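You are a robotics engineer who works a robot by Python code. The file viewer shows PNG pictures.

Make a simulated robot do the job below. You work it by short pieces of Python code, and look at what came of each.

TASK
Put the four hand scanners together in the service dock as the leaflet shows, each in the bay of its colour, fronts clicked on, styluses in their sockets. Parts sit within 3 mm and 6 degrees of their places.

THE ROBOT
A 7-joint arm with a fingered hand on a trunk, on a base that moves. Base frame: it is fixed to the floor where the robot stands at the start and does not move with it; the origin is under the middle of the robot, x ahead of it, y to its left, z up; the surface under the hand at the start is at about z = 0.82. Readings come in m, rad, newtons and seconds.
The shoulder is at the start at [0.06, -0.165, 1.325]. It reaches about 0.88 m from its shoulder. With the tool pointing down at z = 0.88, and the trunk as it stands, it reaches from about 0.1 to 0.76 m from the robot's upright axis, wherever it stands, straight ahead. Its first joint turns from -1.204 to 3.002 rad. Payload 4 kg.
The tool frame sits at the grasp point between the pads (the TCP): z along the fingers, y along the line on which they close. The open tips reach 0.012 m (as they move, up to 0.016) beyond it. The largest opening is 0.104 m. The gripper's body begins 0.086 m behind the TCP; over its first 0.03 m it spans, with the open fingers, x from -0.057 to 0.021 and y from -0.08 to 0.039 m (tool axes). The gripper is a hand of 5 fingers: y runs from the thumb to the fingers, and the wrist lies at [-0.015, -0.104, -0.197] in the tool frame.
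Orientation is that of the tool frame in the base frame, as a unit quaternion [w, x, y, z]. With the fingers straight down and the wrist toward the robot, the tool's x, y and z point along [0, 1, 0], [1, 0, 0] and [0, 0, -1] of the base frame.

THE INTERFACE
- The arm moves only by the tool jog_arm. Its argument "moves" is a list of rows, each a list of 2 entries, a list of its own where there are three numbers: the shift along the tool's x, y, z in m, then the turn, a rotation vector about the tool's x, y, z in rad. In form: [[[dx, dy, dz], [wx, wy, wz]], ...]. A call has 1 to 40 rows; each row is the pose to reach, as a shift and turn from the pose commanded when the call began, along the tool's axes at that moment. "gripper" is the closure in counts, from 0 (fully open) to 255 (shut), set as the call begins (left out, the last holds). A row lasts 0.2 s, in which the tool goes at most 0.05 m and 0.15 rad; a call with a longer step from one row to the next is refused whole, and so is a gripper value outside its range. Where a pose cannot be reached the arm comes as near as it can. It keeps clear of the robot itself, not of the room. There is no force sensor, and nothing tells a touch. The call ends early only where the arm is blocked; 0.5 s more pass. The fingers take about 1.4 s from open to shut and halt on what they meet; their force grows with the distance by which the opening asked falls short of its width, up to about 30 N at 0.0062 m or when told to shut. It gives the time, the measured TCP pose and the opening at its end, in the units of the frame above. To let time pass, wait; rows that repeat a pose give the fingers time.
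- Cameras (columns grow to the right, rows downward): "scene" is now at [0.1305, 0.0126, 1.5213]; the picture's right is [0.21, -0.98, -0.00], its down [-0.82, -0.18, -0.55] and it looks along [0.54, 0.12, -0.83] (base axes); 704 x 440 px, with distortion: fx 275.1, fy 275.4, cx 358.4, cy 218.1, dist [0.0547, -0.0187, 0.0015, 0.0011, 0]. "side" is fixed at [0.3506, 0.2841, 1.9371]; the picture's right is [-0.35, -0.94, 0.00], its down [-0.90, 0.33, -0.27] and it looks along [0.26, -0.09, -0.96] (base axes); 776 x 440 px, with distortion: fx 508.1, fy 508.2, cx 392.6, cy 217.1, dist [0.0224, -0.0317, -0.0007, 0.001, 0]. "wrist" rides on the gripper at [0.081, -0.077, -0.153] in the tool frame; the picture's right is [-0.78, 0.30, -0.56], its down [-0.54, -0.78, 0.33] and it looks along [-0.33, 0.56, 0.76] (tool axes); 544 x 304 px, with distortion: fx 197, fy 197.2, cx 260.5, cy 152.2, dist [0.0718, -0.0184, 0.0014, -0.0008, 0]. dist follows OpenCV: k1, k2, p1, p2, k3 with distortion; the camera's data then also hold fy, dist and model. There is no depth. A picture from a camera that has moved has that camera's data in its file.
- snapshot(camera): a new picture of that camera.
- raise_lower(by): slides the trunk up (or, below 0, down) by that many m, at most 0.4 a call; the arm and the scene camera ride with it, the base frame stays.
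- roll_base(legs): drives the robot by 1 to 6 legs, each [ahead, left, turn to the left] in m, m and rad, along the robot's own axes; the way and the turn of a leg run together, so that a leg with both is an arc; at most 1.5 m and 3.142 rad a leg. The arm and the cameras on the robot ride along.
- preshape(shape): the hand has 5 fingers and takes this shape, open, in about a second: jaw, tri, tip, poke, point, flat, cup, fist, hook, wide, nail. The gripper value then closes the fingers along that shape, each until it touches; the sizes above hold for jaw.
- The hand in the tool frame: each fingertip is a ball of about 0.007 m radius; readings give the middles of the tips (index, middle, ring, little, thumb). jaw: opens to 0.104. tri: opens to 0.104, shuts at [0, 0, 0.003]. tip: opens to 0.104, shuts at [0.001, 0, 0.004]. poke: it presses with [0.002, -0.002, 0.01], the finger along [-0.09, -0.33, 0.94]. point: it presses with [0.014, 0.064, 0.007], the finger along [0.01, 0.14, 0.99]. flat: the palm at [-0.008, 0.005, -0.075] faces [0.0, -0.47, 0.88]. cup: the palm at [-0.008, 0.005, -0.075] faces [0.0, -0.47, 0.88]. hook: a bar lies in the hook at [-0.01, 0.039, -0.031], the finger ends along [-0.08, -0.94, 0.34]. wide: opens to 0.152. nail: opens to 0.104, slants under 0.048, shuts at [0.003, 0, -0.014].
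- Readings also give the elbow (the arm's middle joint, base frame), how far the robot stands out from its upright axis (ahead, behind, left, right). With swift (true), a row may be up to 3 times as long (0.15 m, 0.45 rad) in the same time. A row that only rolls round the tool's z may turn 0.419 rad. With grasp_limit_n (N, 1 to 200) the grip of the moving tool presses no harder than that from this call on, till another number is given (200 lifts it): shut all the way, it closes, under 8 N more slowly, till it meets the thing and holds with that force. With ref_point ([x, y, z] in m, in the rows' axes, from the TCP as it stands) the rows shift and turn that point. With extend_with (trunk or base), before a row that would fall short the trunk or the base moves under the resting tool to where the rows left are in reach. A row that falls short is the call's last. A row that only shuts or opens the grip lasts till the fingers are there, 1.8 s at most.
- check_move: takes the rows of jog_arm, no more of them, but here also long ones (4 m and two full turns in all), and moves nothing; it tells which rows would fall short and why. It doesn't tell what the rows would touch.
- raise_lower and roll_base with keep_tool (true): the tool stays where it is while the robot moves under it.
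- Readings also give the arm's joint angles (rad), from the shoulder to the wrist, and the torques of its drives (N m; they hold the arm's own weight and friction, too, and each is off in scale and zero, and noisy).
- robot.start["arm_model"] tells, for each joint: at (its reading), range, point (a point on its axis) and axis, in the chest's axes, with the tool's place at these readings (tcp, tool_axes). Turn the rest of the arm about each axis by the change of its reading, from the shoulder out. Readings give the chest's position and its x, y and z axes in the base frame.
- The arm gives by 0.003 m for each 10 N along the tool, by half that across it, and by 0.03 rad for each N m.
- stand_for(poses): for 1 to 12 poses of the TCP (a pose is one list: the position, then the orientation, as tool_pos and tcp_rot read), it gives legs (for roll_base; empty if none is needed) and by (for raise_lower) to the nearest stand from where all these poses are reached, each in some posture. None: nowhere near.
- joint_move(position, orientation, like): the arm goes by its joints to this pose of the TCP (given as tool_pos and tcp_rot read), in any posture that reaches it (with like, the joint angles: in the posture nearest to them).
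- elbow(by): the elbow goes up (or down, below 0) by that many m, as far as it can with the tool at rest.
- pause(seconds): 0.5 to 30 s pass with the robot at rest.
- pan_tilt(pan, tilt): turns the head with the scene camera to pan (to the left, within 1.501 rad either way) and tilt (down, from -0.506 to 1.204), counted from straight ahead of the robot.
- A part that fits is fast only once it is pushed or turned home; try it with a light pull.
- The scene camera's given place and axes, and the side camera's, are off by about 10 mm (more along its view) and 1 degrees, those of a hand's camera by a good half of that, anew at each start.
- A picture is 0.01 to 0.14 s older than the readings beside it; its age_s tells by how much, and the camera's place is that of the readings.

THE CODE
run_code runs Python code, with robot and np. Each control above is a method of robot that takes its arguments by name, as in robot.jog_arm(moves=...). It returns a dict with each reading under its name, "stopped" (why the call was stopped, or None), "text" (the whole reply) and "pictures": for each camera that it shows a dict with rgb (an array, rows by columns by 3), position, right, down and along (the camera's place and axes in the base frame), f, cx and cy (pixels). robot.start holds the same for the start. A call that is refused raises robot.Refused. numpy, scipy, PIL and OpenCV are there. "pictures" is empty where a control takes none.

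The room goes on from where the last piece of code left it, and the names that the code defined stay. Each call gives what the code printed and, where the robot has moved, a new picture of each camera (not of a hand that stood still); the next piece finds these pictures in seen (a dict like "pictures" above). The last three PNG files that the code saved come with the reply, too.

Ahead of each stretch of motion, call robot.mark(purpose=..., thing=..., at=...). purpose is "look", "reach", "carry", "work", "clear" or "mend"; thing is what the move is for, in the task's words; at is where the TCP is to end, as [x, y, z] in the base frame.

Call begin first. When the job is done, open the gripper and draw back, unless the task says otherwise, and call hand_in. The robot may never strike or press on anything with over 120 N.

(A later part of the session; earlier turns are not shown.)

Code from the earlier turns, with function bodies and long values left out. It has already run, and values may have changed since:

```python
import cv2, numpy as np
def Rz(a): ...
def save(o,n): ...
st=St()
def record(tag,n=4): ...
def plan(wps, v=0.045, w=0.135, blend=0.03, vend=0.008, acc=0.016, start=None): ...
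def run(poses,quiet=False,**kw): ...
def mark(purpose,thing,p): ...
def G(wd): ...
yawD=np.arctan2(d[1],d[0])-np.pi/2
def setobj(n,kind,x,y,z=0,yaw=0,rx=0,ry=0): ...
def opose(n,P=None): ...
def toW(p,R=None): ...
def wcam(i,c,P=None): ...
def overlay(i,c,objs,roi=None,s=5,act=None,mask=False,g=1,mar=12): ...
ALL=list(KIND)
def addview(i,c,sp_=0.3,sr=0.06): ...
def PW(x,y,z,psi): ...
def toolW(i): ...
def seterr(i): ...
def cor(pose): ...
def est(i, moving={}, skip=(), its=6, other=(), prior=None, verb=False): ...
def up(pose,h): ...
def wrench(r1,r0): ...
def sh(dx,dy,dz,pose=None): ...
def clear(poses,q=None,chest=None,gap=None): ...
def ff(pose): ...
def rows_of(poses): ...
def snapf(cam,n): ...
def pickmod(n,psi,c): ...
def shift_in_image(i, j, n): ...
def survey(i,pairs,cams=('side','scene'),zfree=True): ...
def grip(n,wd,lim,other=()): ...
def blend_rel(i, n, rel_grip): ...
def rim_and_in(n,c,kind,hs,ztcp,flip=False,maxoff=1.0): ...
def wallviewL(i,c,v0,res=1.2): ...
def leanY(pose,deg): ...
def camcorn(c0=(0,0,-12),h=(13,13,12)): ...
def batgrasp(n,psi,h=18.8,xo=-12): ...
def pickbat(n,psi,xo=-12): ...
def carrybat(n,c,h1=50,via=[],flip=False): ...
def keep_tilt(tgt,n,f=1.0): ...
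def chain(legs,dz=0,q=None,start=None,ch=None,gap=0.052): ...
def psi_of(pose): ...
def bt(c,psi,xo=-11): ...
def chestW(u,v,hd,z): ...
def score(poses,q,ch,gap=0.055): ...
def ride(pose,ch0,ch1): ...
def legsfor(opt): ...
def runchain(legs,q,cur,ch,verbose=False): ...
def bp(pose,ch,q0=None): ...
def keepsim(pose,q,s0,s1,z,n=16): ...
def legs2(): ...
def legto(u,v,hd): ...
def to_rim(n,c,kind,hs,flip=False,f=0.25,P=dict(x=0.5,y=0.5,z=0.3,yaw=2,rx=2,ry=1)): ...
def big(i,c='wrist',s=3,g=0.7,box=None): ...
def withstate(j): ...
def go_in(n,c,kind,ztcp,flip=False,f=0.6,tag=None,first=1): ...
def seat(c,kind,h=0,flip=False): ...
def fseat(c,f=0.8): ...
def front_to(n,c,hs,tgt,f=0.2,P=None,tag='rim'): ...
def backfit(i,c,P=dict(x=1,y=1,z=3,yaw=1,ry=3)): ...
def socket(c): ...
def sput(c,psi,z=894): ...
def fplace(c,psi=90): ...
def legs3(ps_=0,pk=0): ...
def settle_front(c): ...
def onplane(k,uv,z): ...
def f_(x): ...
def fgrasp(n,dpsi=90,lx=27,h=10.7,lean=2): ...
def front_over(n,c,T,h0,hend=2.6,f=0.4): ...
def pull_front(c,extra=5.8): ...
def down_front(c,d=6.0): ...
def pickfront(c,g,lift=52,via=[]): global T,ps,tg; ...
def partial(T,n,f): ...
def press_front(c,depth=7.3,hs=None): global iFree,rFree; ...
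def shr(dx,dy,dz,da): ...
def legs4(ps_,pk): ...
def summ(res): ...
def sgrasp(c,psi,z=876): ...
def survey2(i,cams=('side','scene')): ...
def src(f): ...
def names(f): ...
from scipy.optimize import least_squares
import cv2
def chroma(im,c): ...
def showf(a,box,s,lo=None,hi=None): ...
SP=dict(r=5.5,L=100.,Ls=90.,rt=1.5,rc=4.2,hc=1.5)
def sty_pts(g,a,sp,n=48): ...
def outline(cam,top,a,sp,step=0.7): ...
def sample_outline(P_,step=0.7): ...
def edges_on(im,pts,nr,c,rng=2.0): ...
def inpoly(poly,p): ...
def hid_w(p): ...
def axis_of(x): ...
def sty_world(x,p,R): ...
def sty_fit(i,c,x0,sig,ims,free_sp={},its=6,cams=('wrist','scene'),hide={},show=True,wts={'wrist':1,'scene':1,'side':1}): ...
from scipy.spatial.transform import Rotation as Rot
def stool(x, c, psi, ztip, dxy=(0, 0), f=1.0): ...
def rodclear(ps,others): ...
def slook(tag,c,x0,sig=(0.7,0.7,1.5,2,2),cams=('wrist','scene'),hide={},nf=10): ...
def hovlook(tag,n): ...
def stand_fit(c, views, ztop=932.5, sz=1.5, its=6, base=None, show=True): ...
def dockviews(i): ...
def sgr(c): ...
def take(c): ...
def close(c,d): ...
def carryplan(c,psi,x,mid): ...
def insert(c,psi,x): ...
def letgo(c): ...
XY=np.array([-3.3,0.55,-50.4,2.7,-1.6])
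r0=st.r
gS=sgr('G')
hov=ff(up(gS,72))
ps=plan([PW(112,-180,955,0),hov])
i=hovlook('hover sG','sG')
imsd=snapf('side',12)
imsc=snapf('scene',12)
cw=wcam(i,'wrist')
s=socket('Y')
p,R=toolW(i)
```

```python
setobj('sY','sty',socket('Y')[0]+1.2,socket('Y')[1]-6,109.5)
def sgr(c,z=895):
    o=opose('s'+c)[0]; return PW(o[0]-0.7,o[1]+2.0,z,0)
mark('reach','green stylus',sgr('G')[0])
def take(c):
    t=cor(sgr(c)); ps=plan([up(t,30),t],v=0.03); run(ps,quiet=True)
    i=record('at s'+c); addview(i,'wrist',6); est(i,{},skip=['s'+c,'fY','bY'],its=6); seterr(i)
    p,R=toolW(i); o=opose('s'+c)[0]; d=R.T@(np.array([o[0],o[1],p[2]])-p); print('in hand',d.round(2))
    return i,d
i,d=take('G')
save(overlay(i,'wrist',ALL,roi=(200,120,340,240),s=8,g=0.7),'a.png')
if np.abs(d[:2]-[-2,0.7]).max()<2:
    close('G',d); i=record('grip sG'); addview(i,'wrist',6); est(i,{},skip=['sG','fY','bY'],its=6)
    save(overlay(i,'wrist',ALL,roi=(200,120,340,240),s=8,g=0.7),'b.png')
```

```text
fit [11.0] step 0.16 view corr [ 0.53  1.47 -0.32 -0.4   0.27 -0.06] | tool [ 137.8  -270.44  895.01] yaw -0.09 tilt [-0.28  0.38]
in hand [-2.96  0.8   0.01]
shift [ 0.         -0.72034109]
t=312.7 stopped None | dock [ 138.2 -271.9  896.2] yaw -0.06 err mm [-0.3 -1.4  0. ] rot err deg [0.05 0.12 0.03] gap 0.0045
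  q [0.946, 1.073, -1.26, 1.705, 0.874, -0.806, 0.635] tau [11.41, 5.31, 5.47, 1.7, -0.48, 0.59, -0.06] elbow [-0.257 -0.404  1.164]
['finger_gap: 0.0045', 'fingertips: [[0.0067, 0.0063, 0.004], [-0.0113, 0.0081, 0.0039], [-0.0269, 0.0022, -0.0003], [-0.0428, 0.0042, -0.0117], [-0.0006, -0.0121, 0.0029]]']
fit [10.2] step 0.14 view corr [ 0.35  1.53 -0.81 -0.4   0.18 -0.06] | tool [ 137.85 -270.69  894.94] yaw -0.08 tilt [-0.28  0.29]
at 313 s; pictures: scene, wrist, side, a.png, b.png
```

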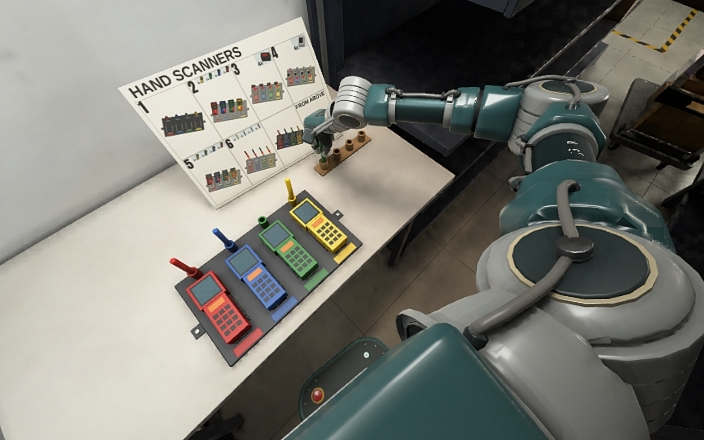

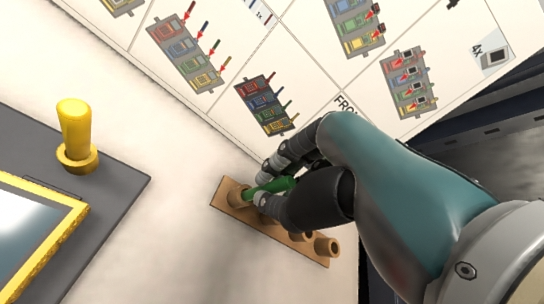

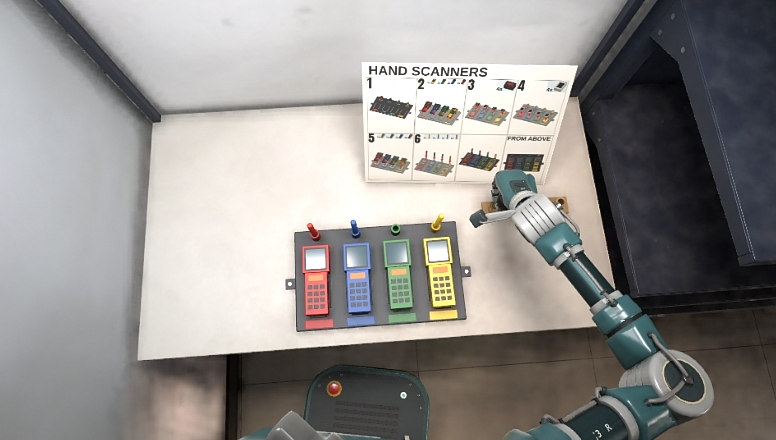

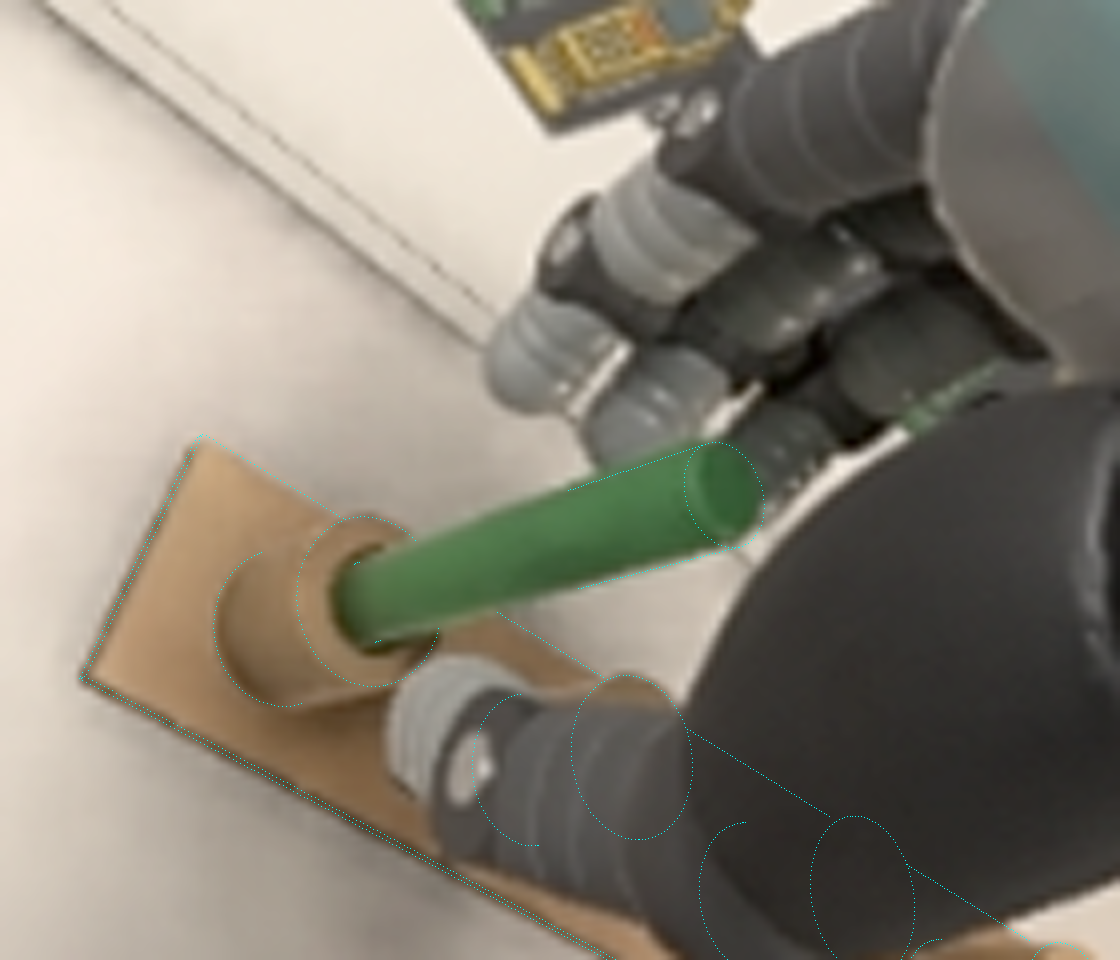

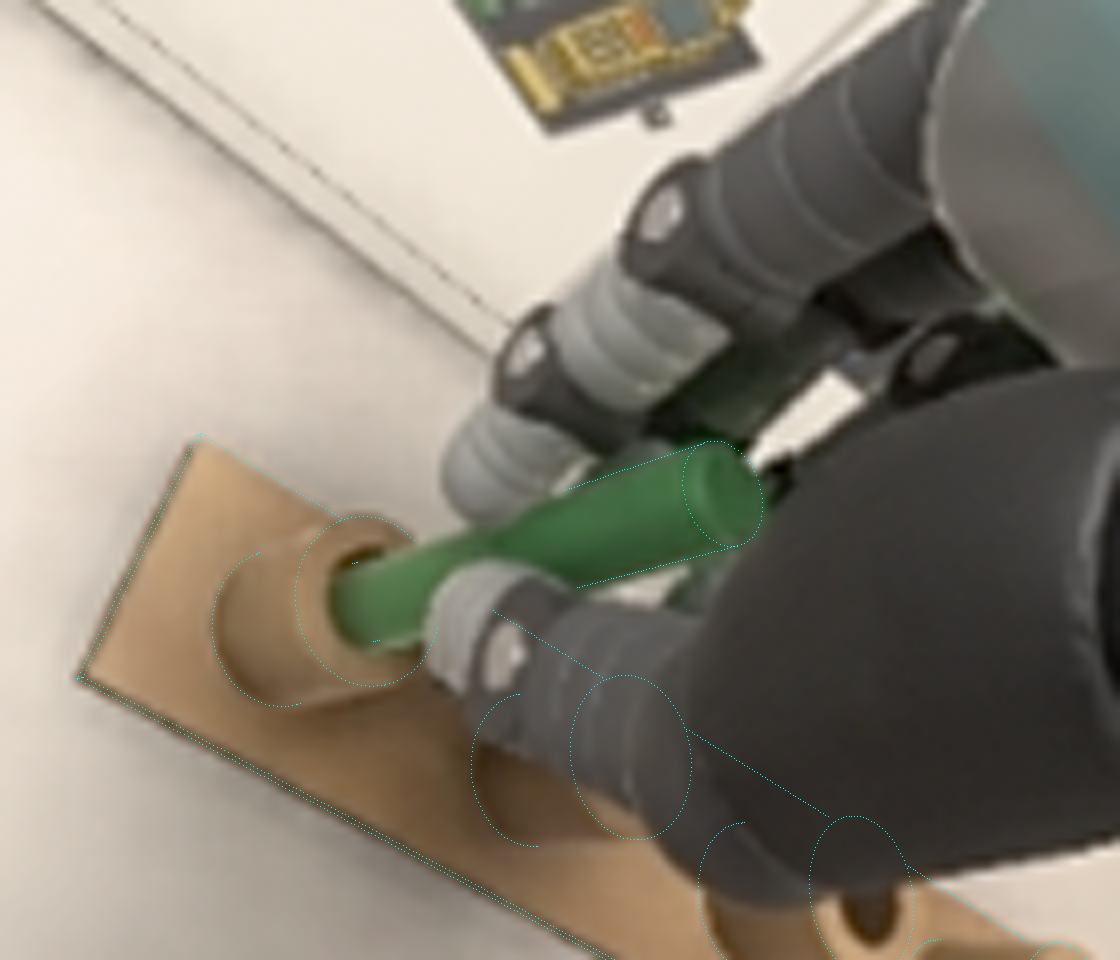

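```python
XS=np.array([-2.7,0.3,-30.5,0.3,-0.8])
FF=np.array([-0.0005,-0.0004,0.0])
p0=(st.p.copy(),st.R.copy()); t=stool(XS,'G',0,866)
lift=[up(p0,h) for h in (6,15,27,42)]
w=[PW(139,-255,962,0),PW(139,-120,962,0),ff(up(t,24)),ff(t)]
ps=lift+plan(w,start=lift[-1],blend=0.02)
clear(ps); print(len(ps),robot.check_move(moves=rows_of(ps))['text'][:40]); print(np.array([toW(p[0]) for p in ps]).round(0).tolist())
def rodclear(ps,others,L=75):
    pts=np.array([toW(st.p)]+[toW(p[0]) for p in ps]); t_=np.linspace(0,len(pts)-1,len(pts)*10)
    P_=np.c_[[np.interp(t_,np.arange(len(pts)),pts[:,k]) for k in range(3)]].T
    out={}
    for n in others:
        o=opose(n)[0]; m=P_[:,2]-L<o[2]
        out[n]=round(float(np.linalg.norm(P_[m,:2]-o[:2],axis=1).min()-11),1) if m.any() else 999
    print('rod clear',out); return min(out.values()) if out else 999
rodclear(ps,['sB','sY','sR'])
```

```text
sim ok True q_end [ 0.99  0.71 -1.33  2.05  0.51 -1.35  1.16] margin 0.44 maxstep 0.11 elbow [-164. -334. 1121.] {'leaflet': (68, 'fing'), 'styl': (-9, 'thumb')}
13 every row is in reach
fingertips at the 
[[138.0, -271.0, 902.0], [138.0, -271.0, 911.0], [138.0, -271.0, 923.0], [138.0, -271.0, 938.0], [139.0, -262.0, 950.0], [139.0, -239.0, 962.0], [139.0, -198.0, 962.0], [139.0, -157.0, 962.0], [136.0, -116.0, 962.0], [119.0, -79.0, 961.0], [103.0, -46.0, 959.0], [100.0, -41.0, 943.0], [100.0, -41.0, 936.0]]
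rod clear {'sB': 75.7, 'sY': 24.9, 'sR': 165.7}
at 313 s; pictures: scene, wrist, side
```

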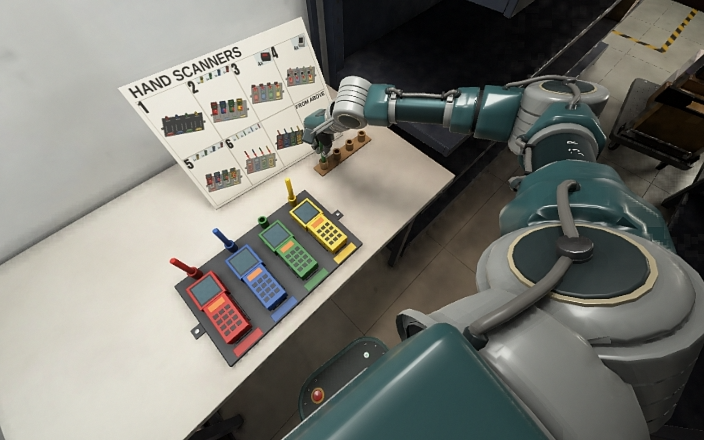

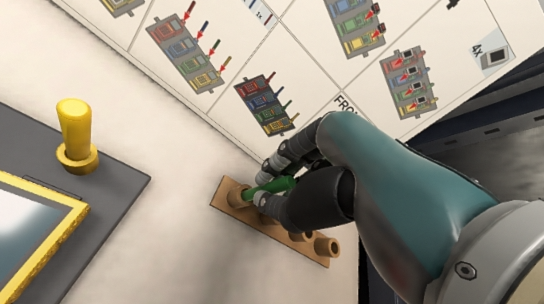

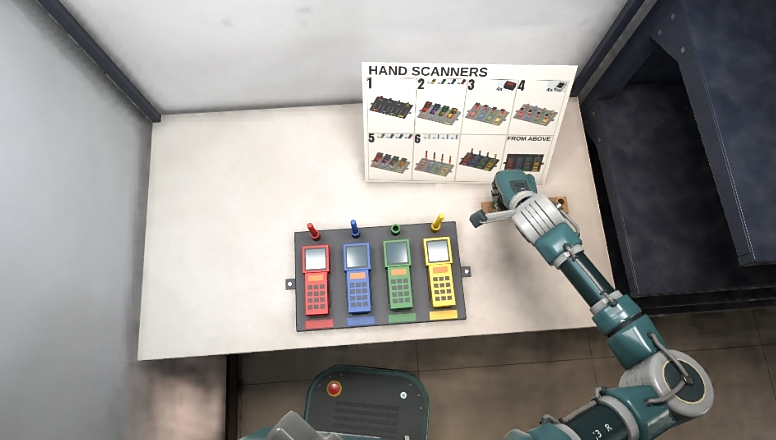

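```python
mark('carry','green stylus',stool(XS,'G',0,830)[0])
ALL.remove('sG'); run(ps)
print([l for l in st.r['text'].split('\n') if 'finger' in l])
i,z,ims=slook('over G socket','G',XS,sig=(0.7,0.7,1.2,3,3),cams=('wrist',))
save(overlay(i,'wrist',ALL,roi=(170,130,330,260),s=8,g=0.7),'a.png')
save(big(i,'scene',12,0.7,box=(220,160,300,240)),'b.png')
```

```text
t=315.9 stopped None | dock [101.6 -41.  936. ] yaw -0.22 err mm [ 1.3 -0.4  0. ] rot err deg [ 0.19 -0.12 -0.22] gap 0.0054
  q [0.976, 0.703, -1.319, 2.061, 0.503, -1.363, 1.161] tau [12.29, 1.65, 4.92, 2.68, -0.81, 0.42, -0.06] elbow [-0.162 -0.333  1.118]
['finger_gap: 0.0054', 'fingertips: [[0.0063, 0.0061, 0.0041], [-0.0113, 0.0081, 0.0039], [-0.0269, 0.0022, -0.0003], [-0.0428, 0.0042, -0.0117], [-0.0009, -0.0108, 0.0022]]']
fit [8.7, 7.3, 0.0] step 0.25 view corr [ 0.23  1.57  0.72 -0.16  0.24 -0.1 ] | tool [101.05 -40.91 935.03] yaw -0.18 tilt [-0.15 -0.73]
sty [ -2.3   -0.06 -31.39   1.16  -3.12] +- [0.4  0.4  0.63 0.27 0.28] {'wrist': 140}
 top [102.3  -43.77 966.45] tip [ 98.1  -41.98 866.05] shoulder [ 98.44 -42.12 874.04] lean W deg [-2.39  1.02]
 tip - socket [-2.22  1.83  8.34]  shoulder - socket [-1.89  1.69 16.33]
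at 316 s; pictures: scene, wrist, side, sty.png, a.png, b.png
```

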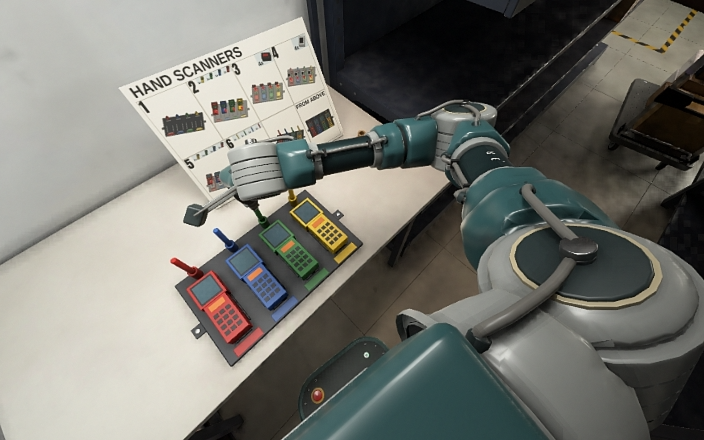

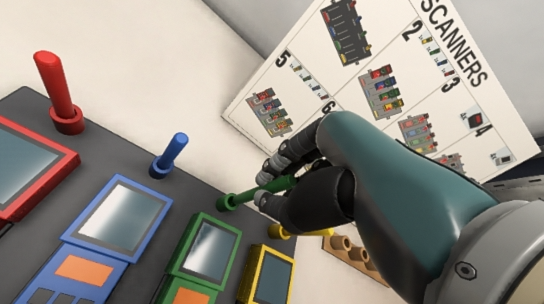

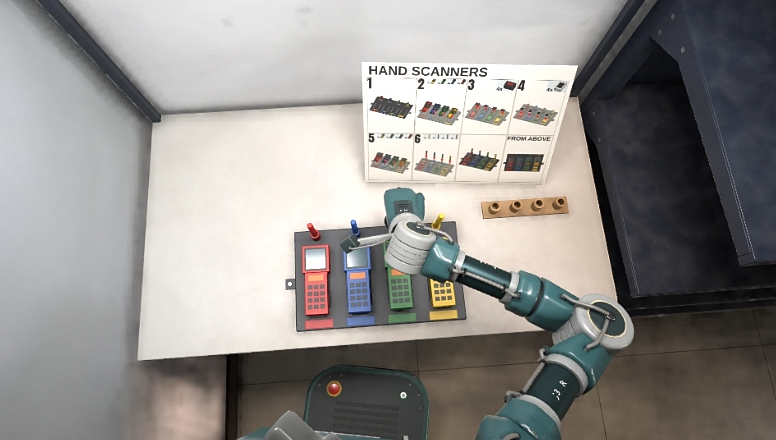

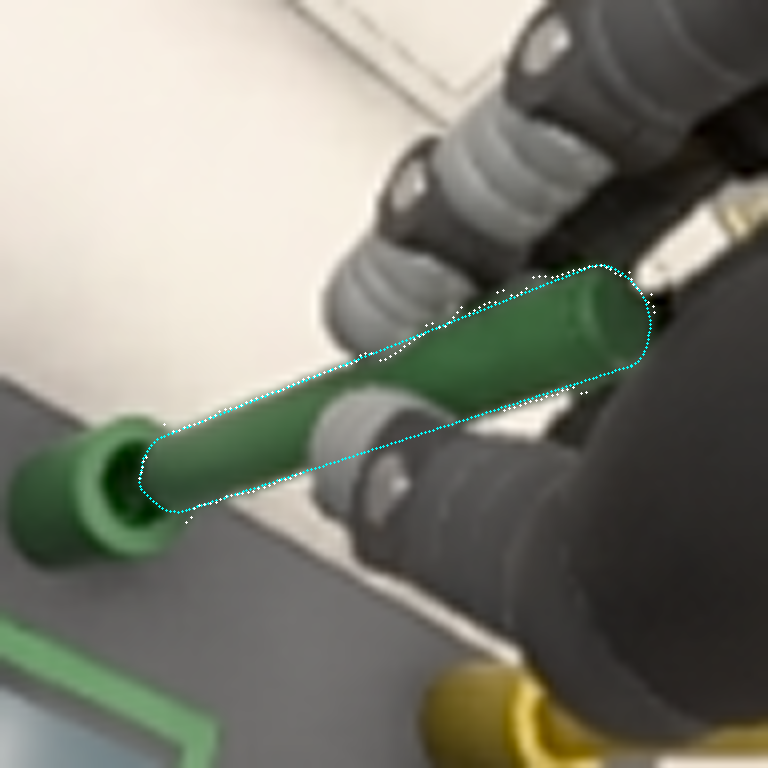

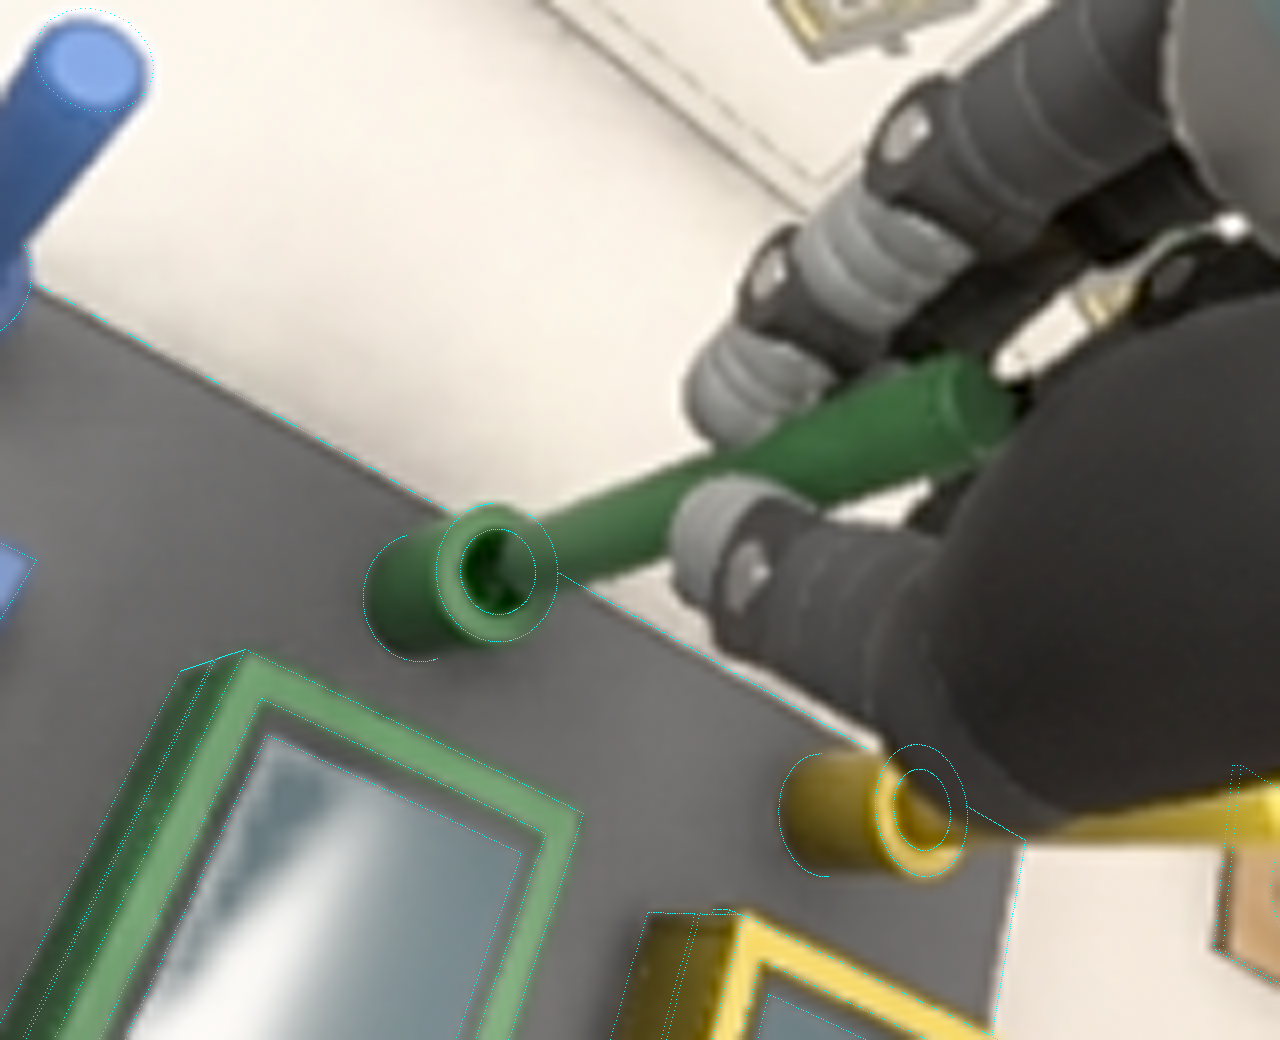

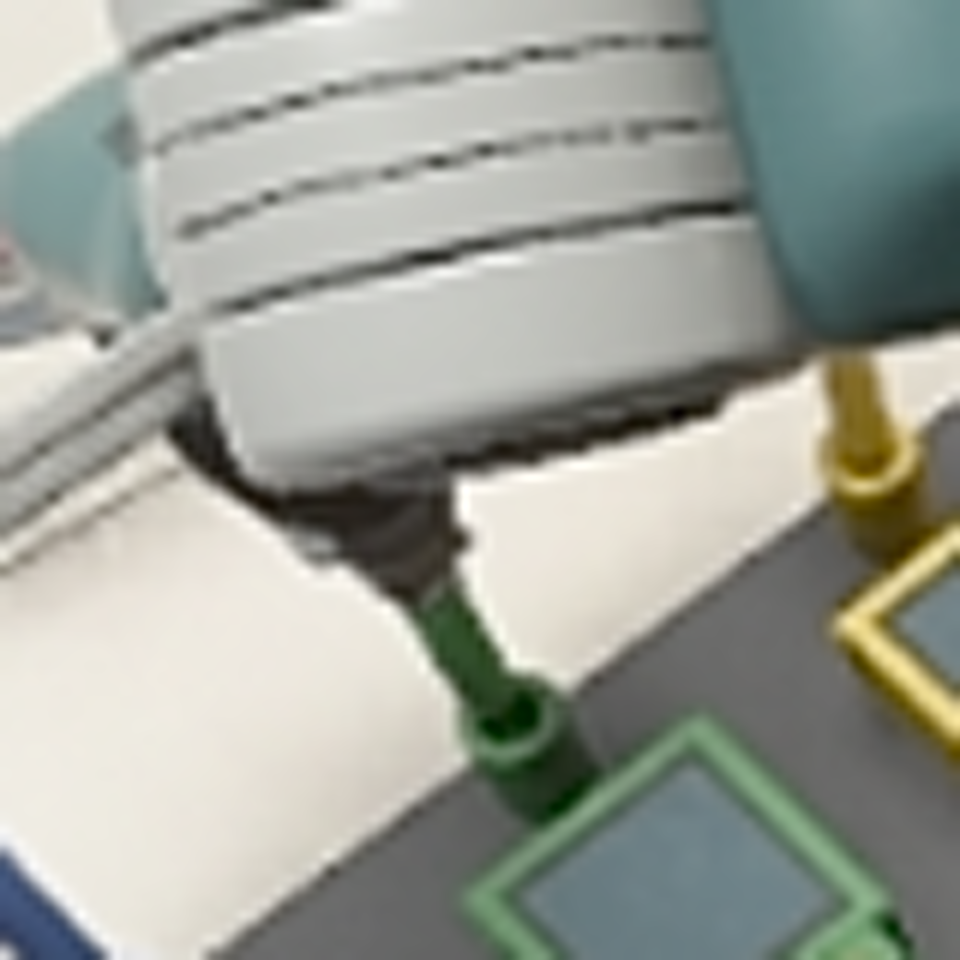

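```python
XG=np.array([-2.4,0.05,-31.3,0.95,-2.85])
i,z,ims=insert('G',0,XG)
save(overlay(i,'wrist',ALL,roi=(200,140,330,240),s=10,g=0.7),'a.png')
save(overlay(i,'scene',ALL,roi=(225,175,295,245),s=12,g=0.7),'b.png')
```

```text
t=317.8 stopped None | dock [101. -42. 900.] yaw -0.13 err mm [ 1.4 -0.9 -0.1] rot err deg [ 0.12  0.23 -0.33] gap 0.0049
  q [0.92, 0.698, -1.375, 2.023, 0.38, -1.299, 1.199] tau [11.64, 1.34, 4.49, 3.04, -1.01, 0.39, -0.08] elbow [-0.172 -0.328  1.103]
F [ 1.8 -1.   1.1] M [0.28 0.65 0.18] | F only [ 0.1 -0.1  0.3]
fit [8.4, 7.3, 0.0] step 0.03 view corr [-0.14  0.14  0.52 -0.07  0.27 -0.05] | tool [100.22 -41.7  899.75] yaw -0.24 tilt [-1.12 -2.37]
sty [ -2.46  -0.3  -31.11   0.8   -2.43] +- [0.28 0.28 0.72 1.01 0.97] {'wrist': 99}
 top [ 99.94 -43.99 930.92] tip [ 99.85 -44.53 830.42] shoulder [ 99.86 -44.49 838.42] lean W deg [-0.05 -0.31]
 tip - socket [ -0.48  -0.72 -27.29]  shoulder - socket [ -0.47  -0.68 -19.29]
at 318 s; pictures: scene, wrist, side, sty.png, a.png, b.png
```

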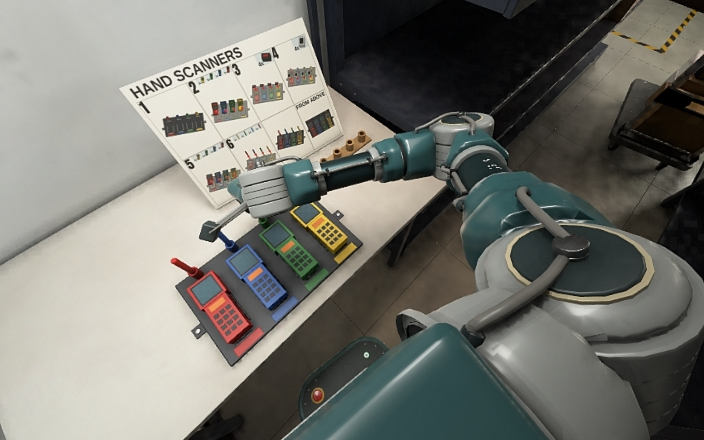

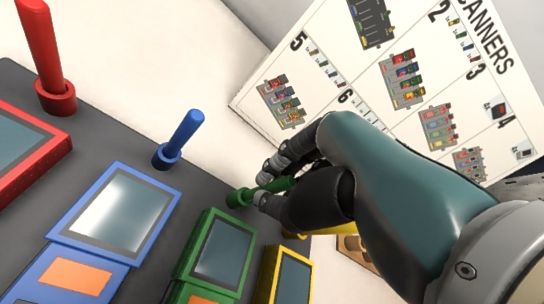

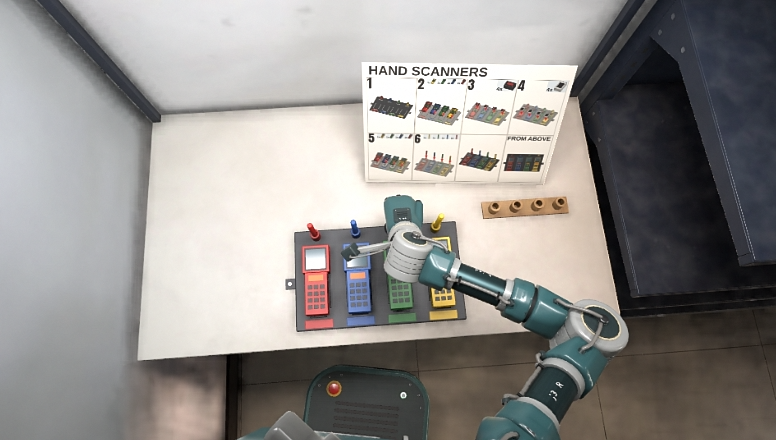

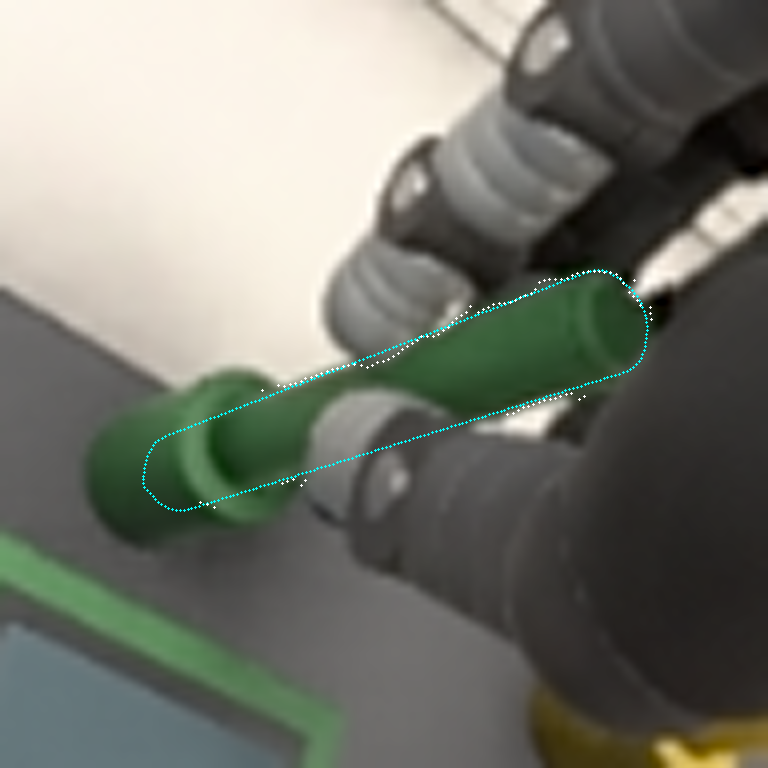

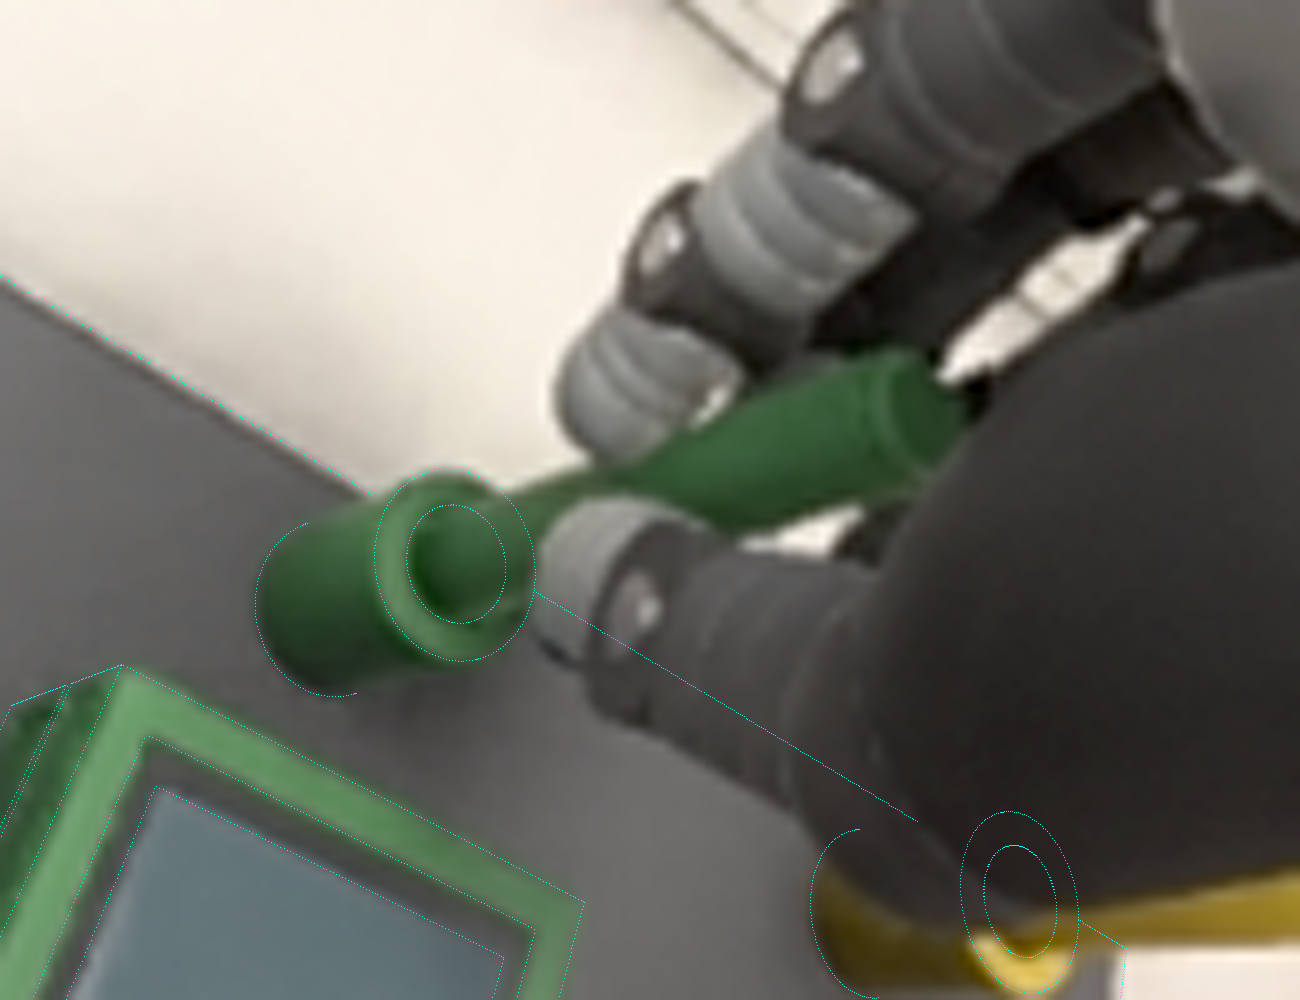

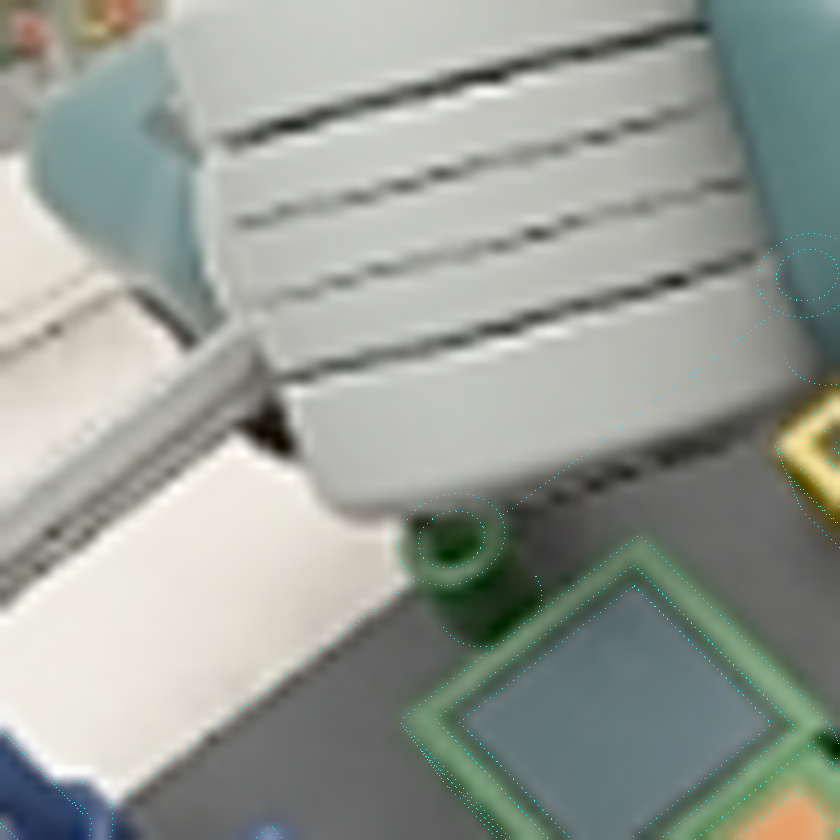

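```python
mark('clear','green stylus',up((st.p,st.R),55)[0])
p0=(st.p.copy(),st.R.copy())
run([up(p0,h) for h in (-0.5,-0.5,-0.5,10,32,55)],gripper=G(0.032),quiet=True)
setobj('sG','sty',*socket('G')[:2],109.7)
sY_=socket('Y')
tY=PW(sY_[0]+0.1,sY_[1]+2.3,914,0)
FF=np.array([0.0,-0.0008,0.0])
mark('mend','yellow stylus',tY[0])
ps=plan([ff(up(tY,40))]); clear(ps); run(ps)
i=record('hover lean sY'); addview(i,'wrist',6); addview(i,'scene',6)
est(i,{},its=8,other=('side','scene')); seterr(i)
imw=snapf('wrist',12); imsd=snapf('side',12); imsc=snapf('scene',12)
stand_fit('G',[(i,'wrist',imw),(i,'scene',imsc)],ztop=930.6,sz=0.7)
save(overlay(i,'wrist',ALL+['sY','sG'],roi=(120,100,330,260),s=7,g=0.7),'a.png')
```

```text
sim ok True q_end [ 1.01  0.95 -1.27  2.06  0.68 -1.19  1.  ] margin 0.41 maxstep 0.08 elbow [-219. -384. 1159.] {}
t=321.8 stopped None | dock [ 100.4 -132.7  953.3] yaw -0.06 err mm [ 0.2 -2.  -0.7] rot err deg [ 0.18 -0.14 -0.06] gap 0.0313
  q [0.991, 0.944, -1.251, 2.072, 0.668, -1.201, 1.002] tau [11.0, 3.16, 5.14, 2.41, -0.79, 0.5, -0.04] elbow [-0.218 -0.381  1.152]
fit [8.2, 0.0, 7.9] step 0.06 view corr [-0.39  3.1   0.23 -0.37  0.17 -0.11] | tool [ 100.4  -131.32  954.26] yaw -0.15 tilt [-0.26  0.05]
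G top-socket [-0.18  0.41 73.16] +- [0.63 0.26 0.62] lean deg 0.51 middle off [-0.17 -0.05] bias [0.2  0.02]
at 322 s; pictures: scene, wrist, side, standG.png, a.png
```

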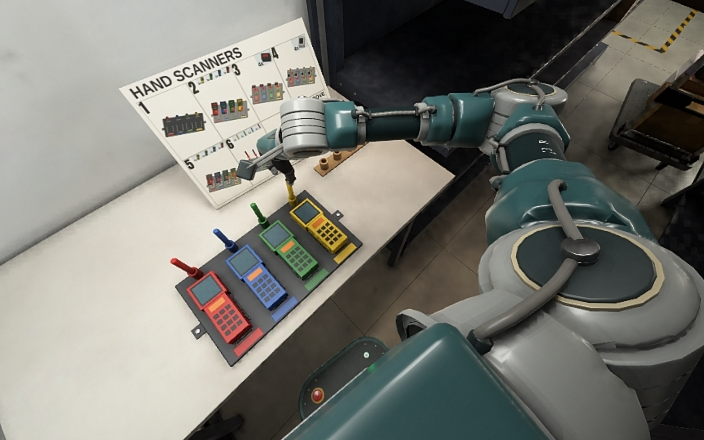

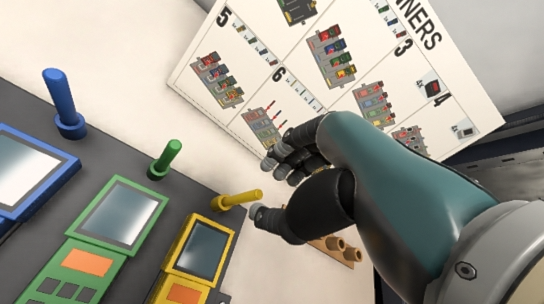

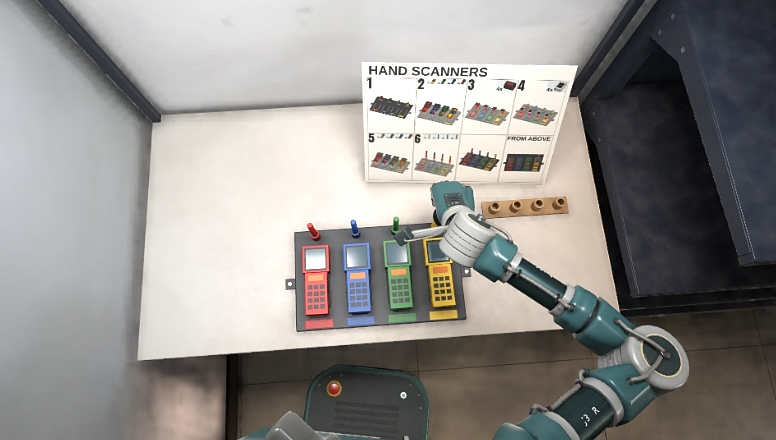

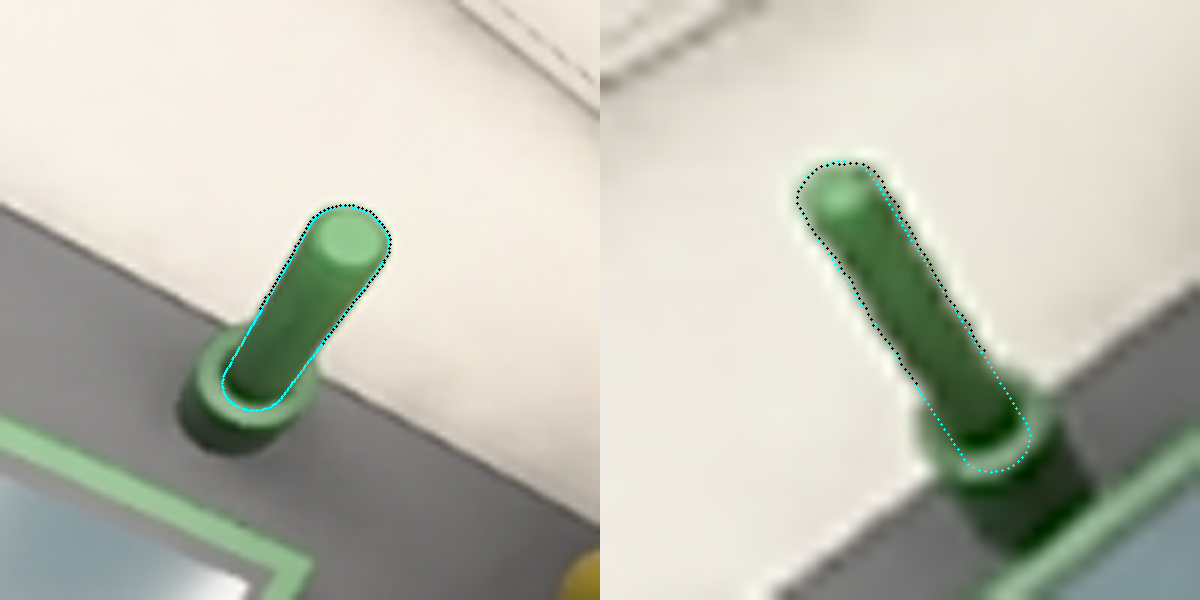

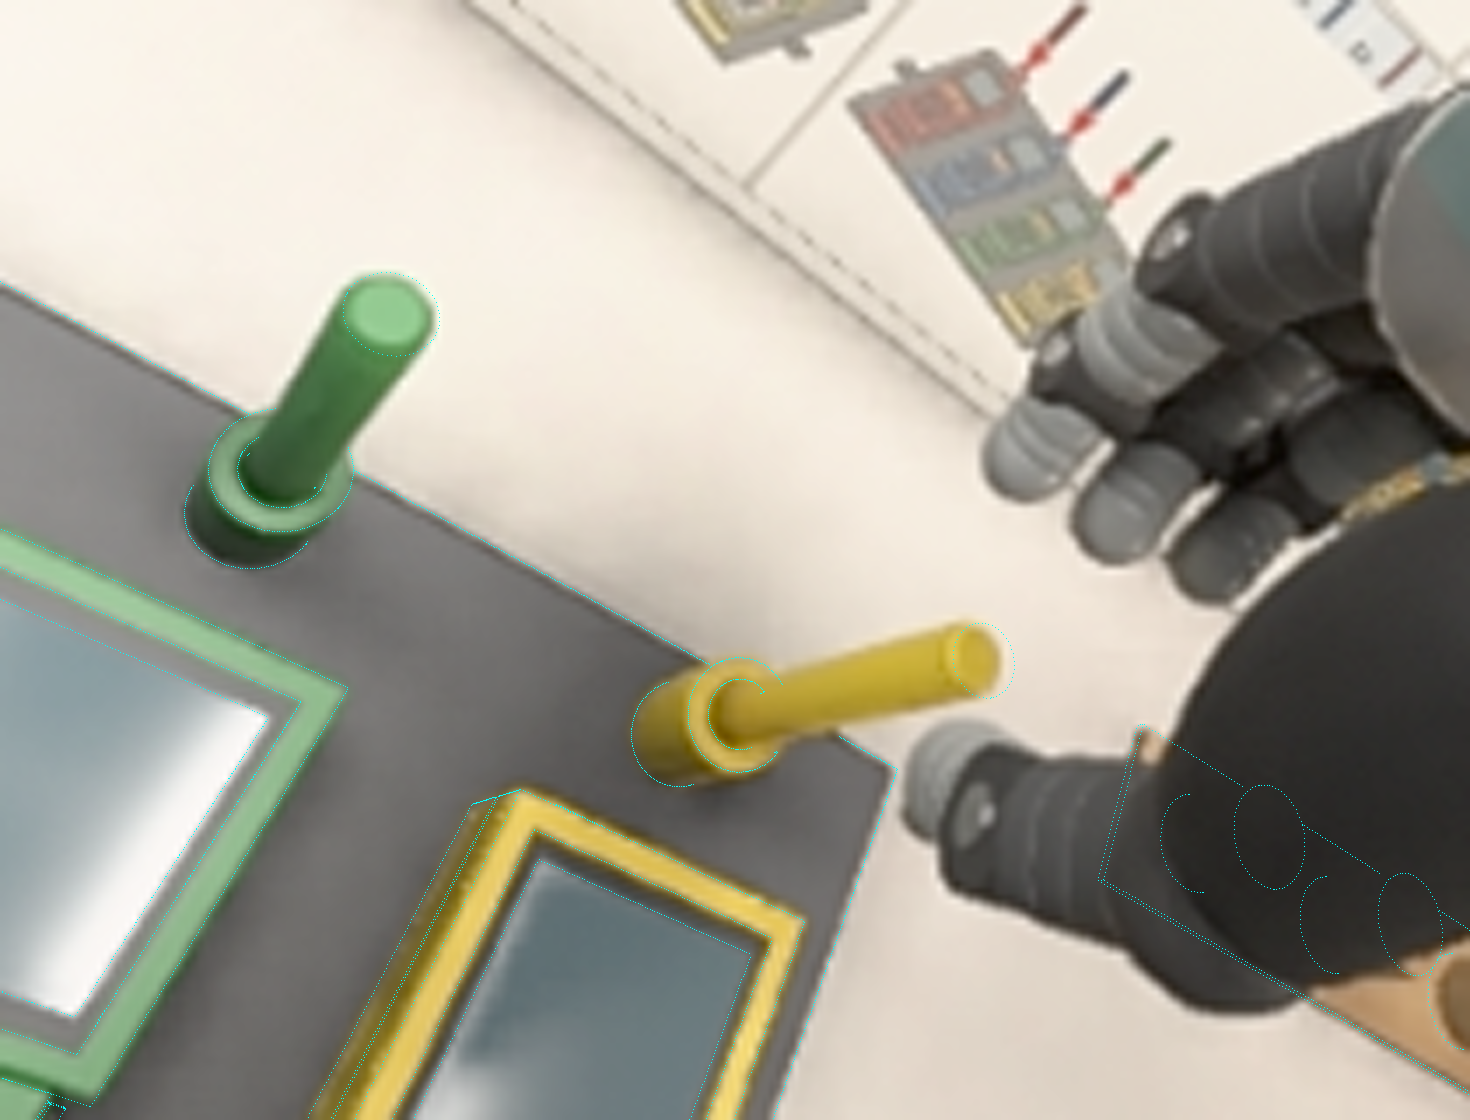

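```python
def stand_fit(c,views,ztop=930.6,sz=0.7,its=6,d0=(0,0),show=True,hidew=True,sf=0.5):
    s=socket(c)
    z0=np.array([s[0],s[1],d0[0],d0[1],ztop]); sg=np.array([sf,sf,4,4,sz]); z=z0.copy()
    CM=[(wcam(i,k),im,k) for i,k,im in views]
    sp=dict(SP,Ls=80,L=80.5,rt=5.4)
    def geo(z):
        top=np.array([z[0]+z[2],z[1]+z[3],z[4]]); a=np.array([z[0],z[1],s[2]])-top; return top,a/np.linalg.norm(a)
    for it in range(its):
        top,a=geo(z); obs=[]
        for cam,im,k in CM:
            P_,_=outline(cam,top,a,sp); pts,nr=sample_outline(P_,0.7 if k=='wrist' else 0.4)
            e,ok=edges_on(im,pts,nr,c,rng=(3 if it<2 else 1.3))
            th=np.linspace(0,2*np.pi,24); ring=np.concatenate([s+np.c_[11.5*np.cos(th),11.5*np.sin(th),0*th+h] for h in (2,-30)])
            ok&=~inpoly(cv2.convexHull(cam.proj(ring).astype(np.float32)).reshape(-1,2),pts)
            if k=='wrist' and hidew: ok&=~hid_w(pts)
            obs.append(e[ok])
        def res(y):
            top,a=geo(y); r=[]
            for j,(cam,im,k) in enumerate(CM):
                _,eq=outline(cam,top,a,sp); d=((obs[j]@eq[:,:2].T+eq[:,2]).max(1)-y[5+j])/0.2
                r.append(np.sign(d)*np.sqrt(2*np.log1p(d*d/2))*0.4)
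            return np.concatenate(r+[(y[:5]-z0)/sg,y[5:]/0.3])
        y=np.r_[z,np.zeros(len(CM))]; sol=least_squares(res,y,jac='3-point'); z=sol.x[:5]
    cov=np.linalg.inv(sol.jac.T@sol.jac); top,a=geo(z); mid=top+a*51
    print(c,'top-socket',(top-s).round(2).tolist(),'+-',np.sqrt(np.diag(cov))[2:5].round(2),'lean deg %.2f'%np.degrees(np.arccos(-a[2])),'middle off',(mid-s)[:2].round(2),'tip off',(top+a*100.5-s)[:2].round(2),'bias',sol.x[5:].round(2))
    if show:
        tiles=[]
        for j,(cam,im_,k) in enumerate(CM):
            P_,_=outline(cam,top,a,sp); m=(P_.max(0)+P_.min(0))/2; hw=50 if k=='wrist' else 20; s_=600//(2*hw)
            b=(max(0,int(m[0]-hw)),max(0,int(m[1]-hw))); im=(np.clip(im_[b[1]:b[1]+2*hw,b[0]:b[0]+2*hw]/255,0,1)**0.7*255).astype(np.uint8)
            im=cv2.resize(im,None,fx=s_,fy=s_,interpolation=cv2.INTER_CUBIC); f=lambda q:tuple(int(t) for t in np.round((q-b+0.5)*s_-0.5))
            for q in sample_outline(P_,0.4)[0]: cv2.circle(im,f(q),1,(0,255,255),-1)
            for q in obs[j]: cv2.circle(im,f(q),1,(0,0,0),-1)
            tiles.append(im[:600,:600])
        save(np.hstack(tiles),'stand%s.png'%c)
    return top,a
top,a=stand_fit('Y',[(i,'wrist',imw)],d0=(1,-5),hidew=False,sf=0.8,sz=0.4)
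def handon(top,a,xy=(-2.5,0.2),dz=17):
    Rw=Rz(-yawD)@PW(0,0,0,0)[1]; ax=np.cross([0,0,-1.],a); n=np.linalg.norm(ax)
    if n>1e-9: Rw=Rot.from_rotvec(ax/n*np.arcsin(n)).as_matrix()@Rw
    pw=top+a*dz-Rw@np.array([xy[0],xy[1],0])
    return PW(*pw,0)[0],Rz(yawD)@Rw
tA=cor(handon(top,a)); print(toW(tA[0]))
run(plan([tA],v=0.02))
i=record('at lean sY'); addview(i,'wrist',6); est(i,{},its=6); seterr(i)
top2,a2=stand_fit('Y',[(i,'wrist',snapf('wrist',10))],d0=(top-socket('Y'))[:2],hidew=False,sf=0.8,sz=0.4)
p,R=toolW(i); print('in hand',(R.T@(top2+a2*20-p)).round(2))
```

```text
Y top-socket [0.77, -4.55, 72.94] +- [0.63 0.75 0.4 ] lean deg 3.51 middle off [ 0.06 -1.51] tip off [-0.63  1.44] bias [0.17]
[ 100.51376975 -134.20843788  913.52973127]
t=322.9 stopped None | dock [ 101.1 -136.2  912.8] yaw 0.12 err mm [ 0.6 -2.  -0.7] rot err deg [-0.17 -0.06 -0.05] gap 0.0313
  q [0.942, 0.958, -1.295, 2.0, 0.654, -1.056, 1.014] tau [10.96, 3.66, 4.87, 2.4, -0.74, 0.61, -0.09] elbow [-0.227 -0.384  1.146]
fit [8.4] step 0.11 view corr [-0.75  1.24  1.21 -0.33  0.13 -0.07] | tool [ 100.54 -134.32  914.28] yaw -0.08 tilt [3.24 0.86]
Y top-socket [0.88, -4.54, 72.98] +- [0.65 0.7  0.4 ] lean deg 3.37 middle off [ 0.08 -1.65] tip off [-0.7   1.16] bias [0.17]
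in hand [-3.06  0.43  3.42]
at 323 s; pictures: scene, wrist, side, standY.png
```

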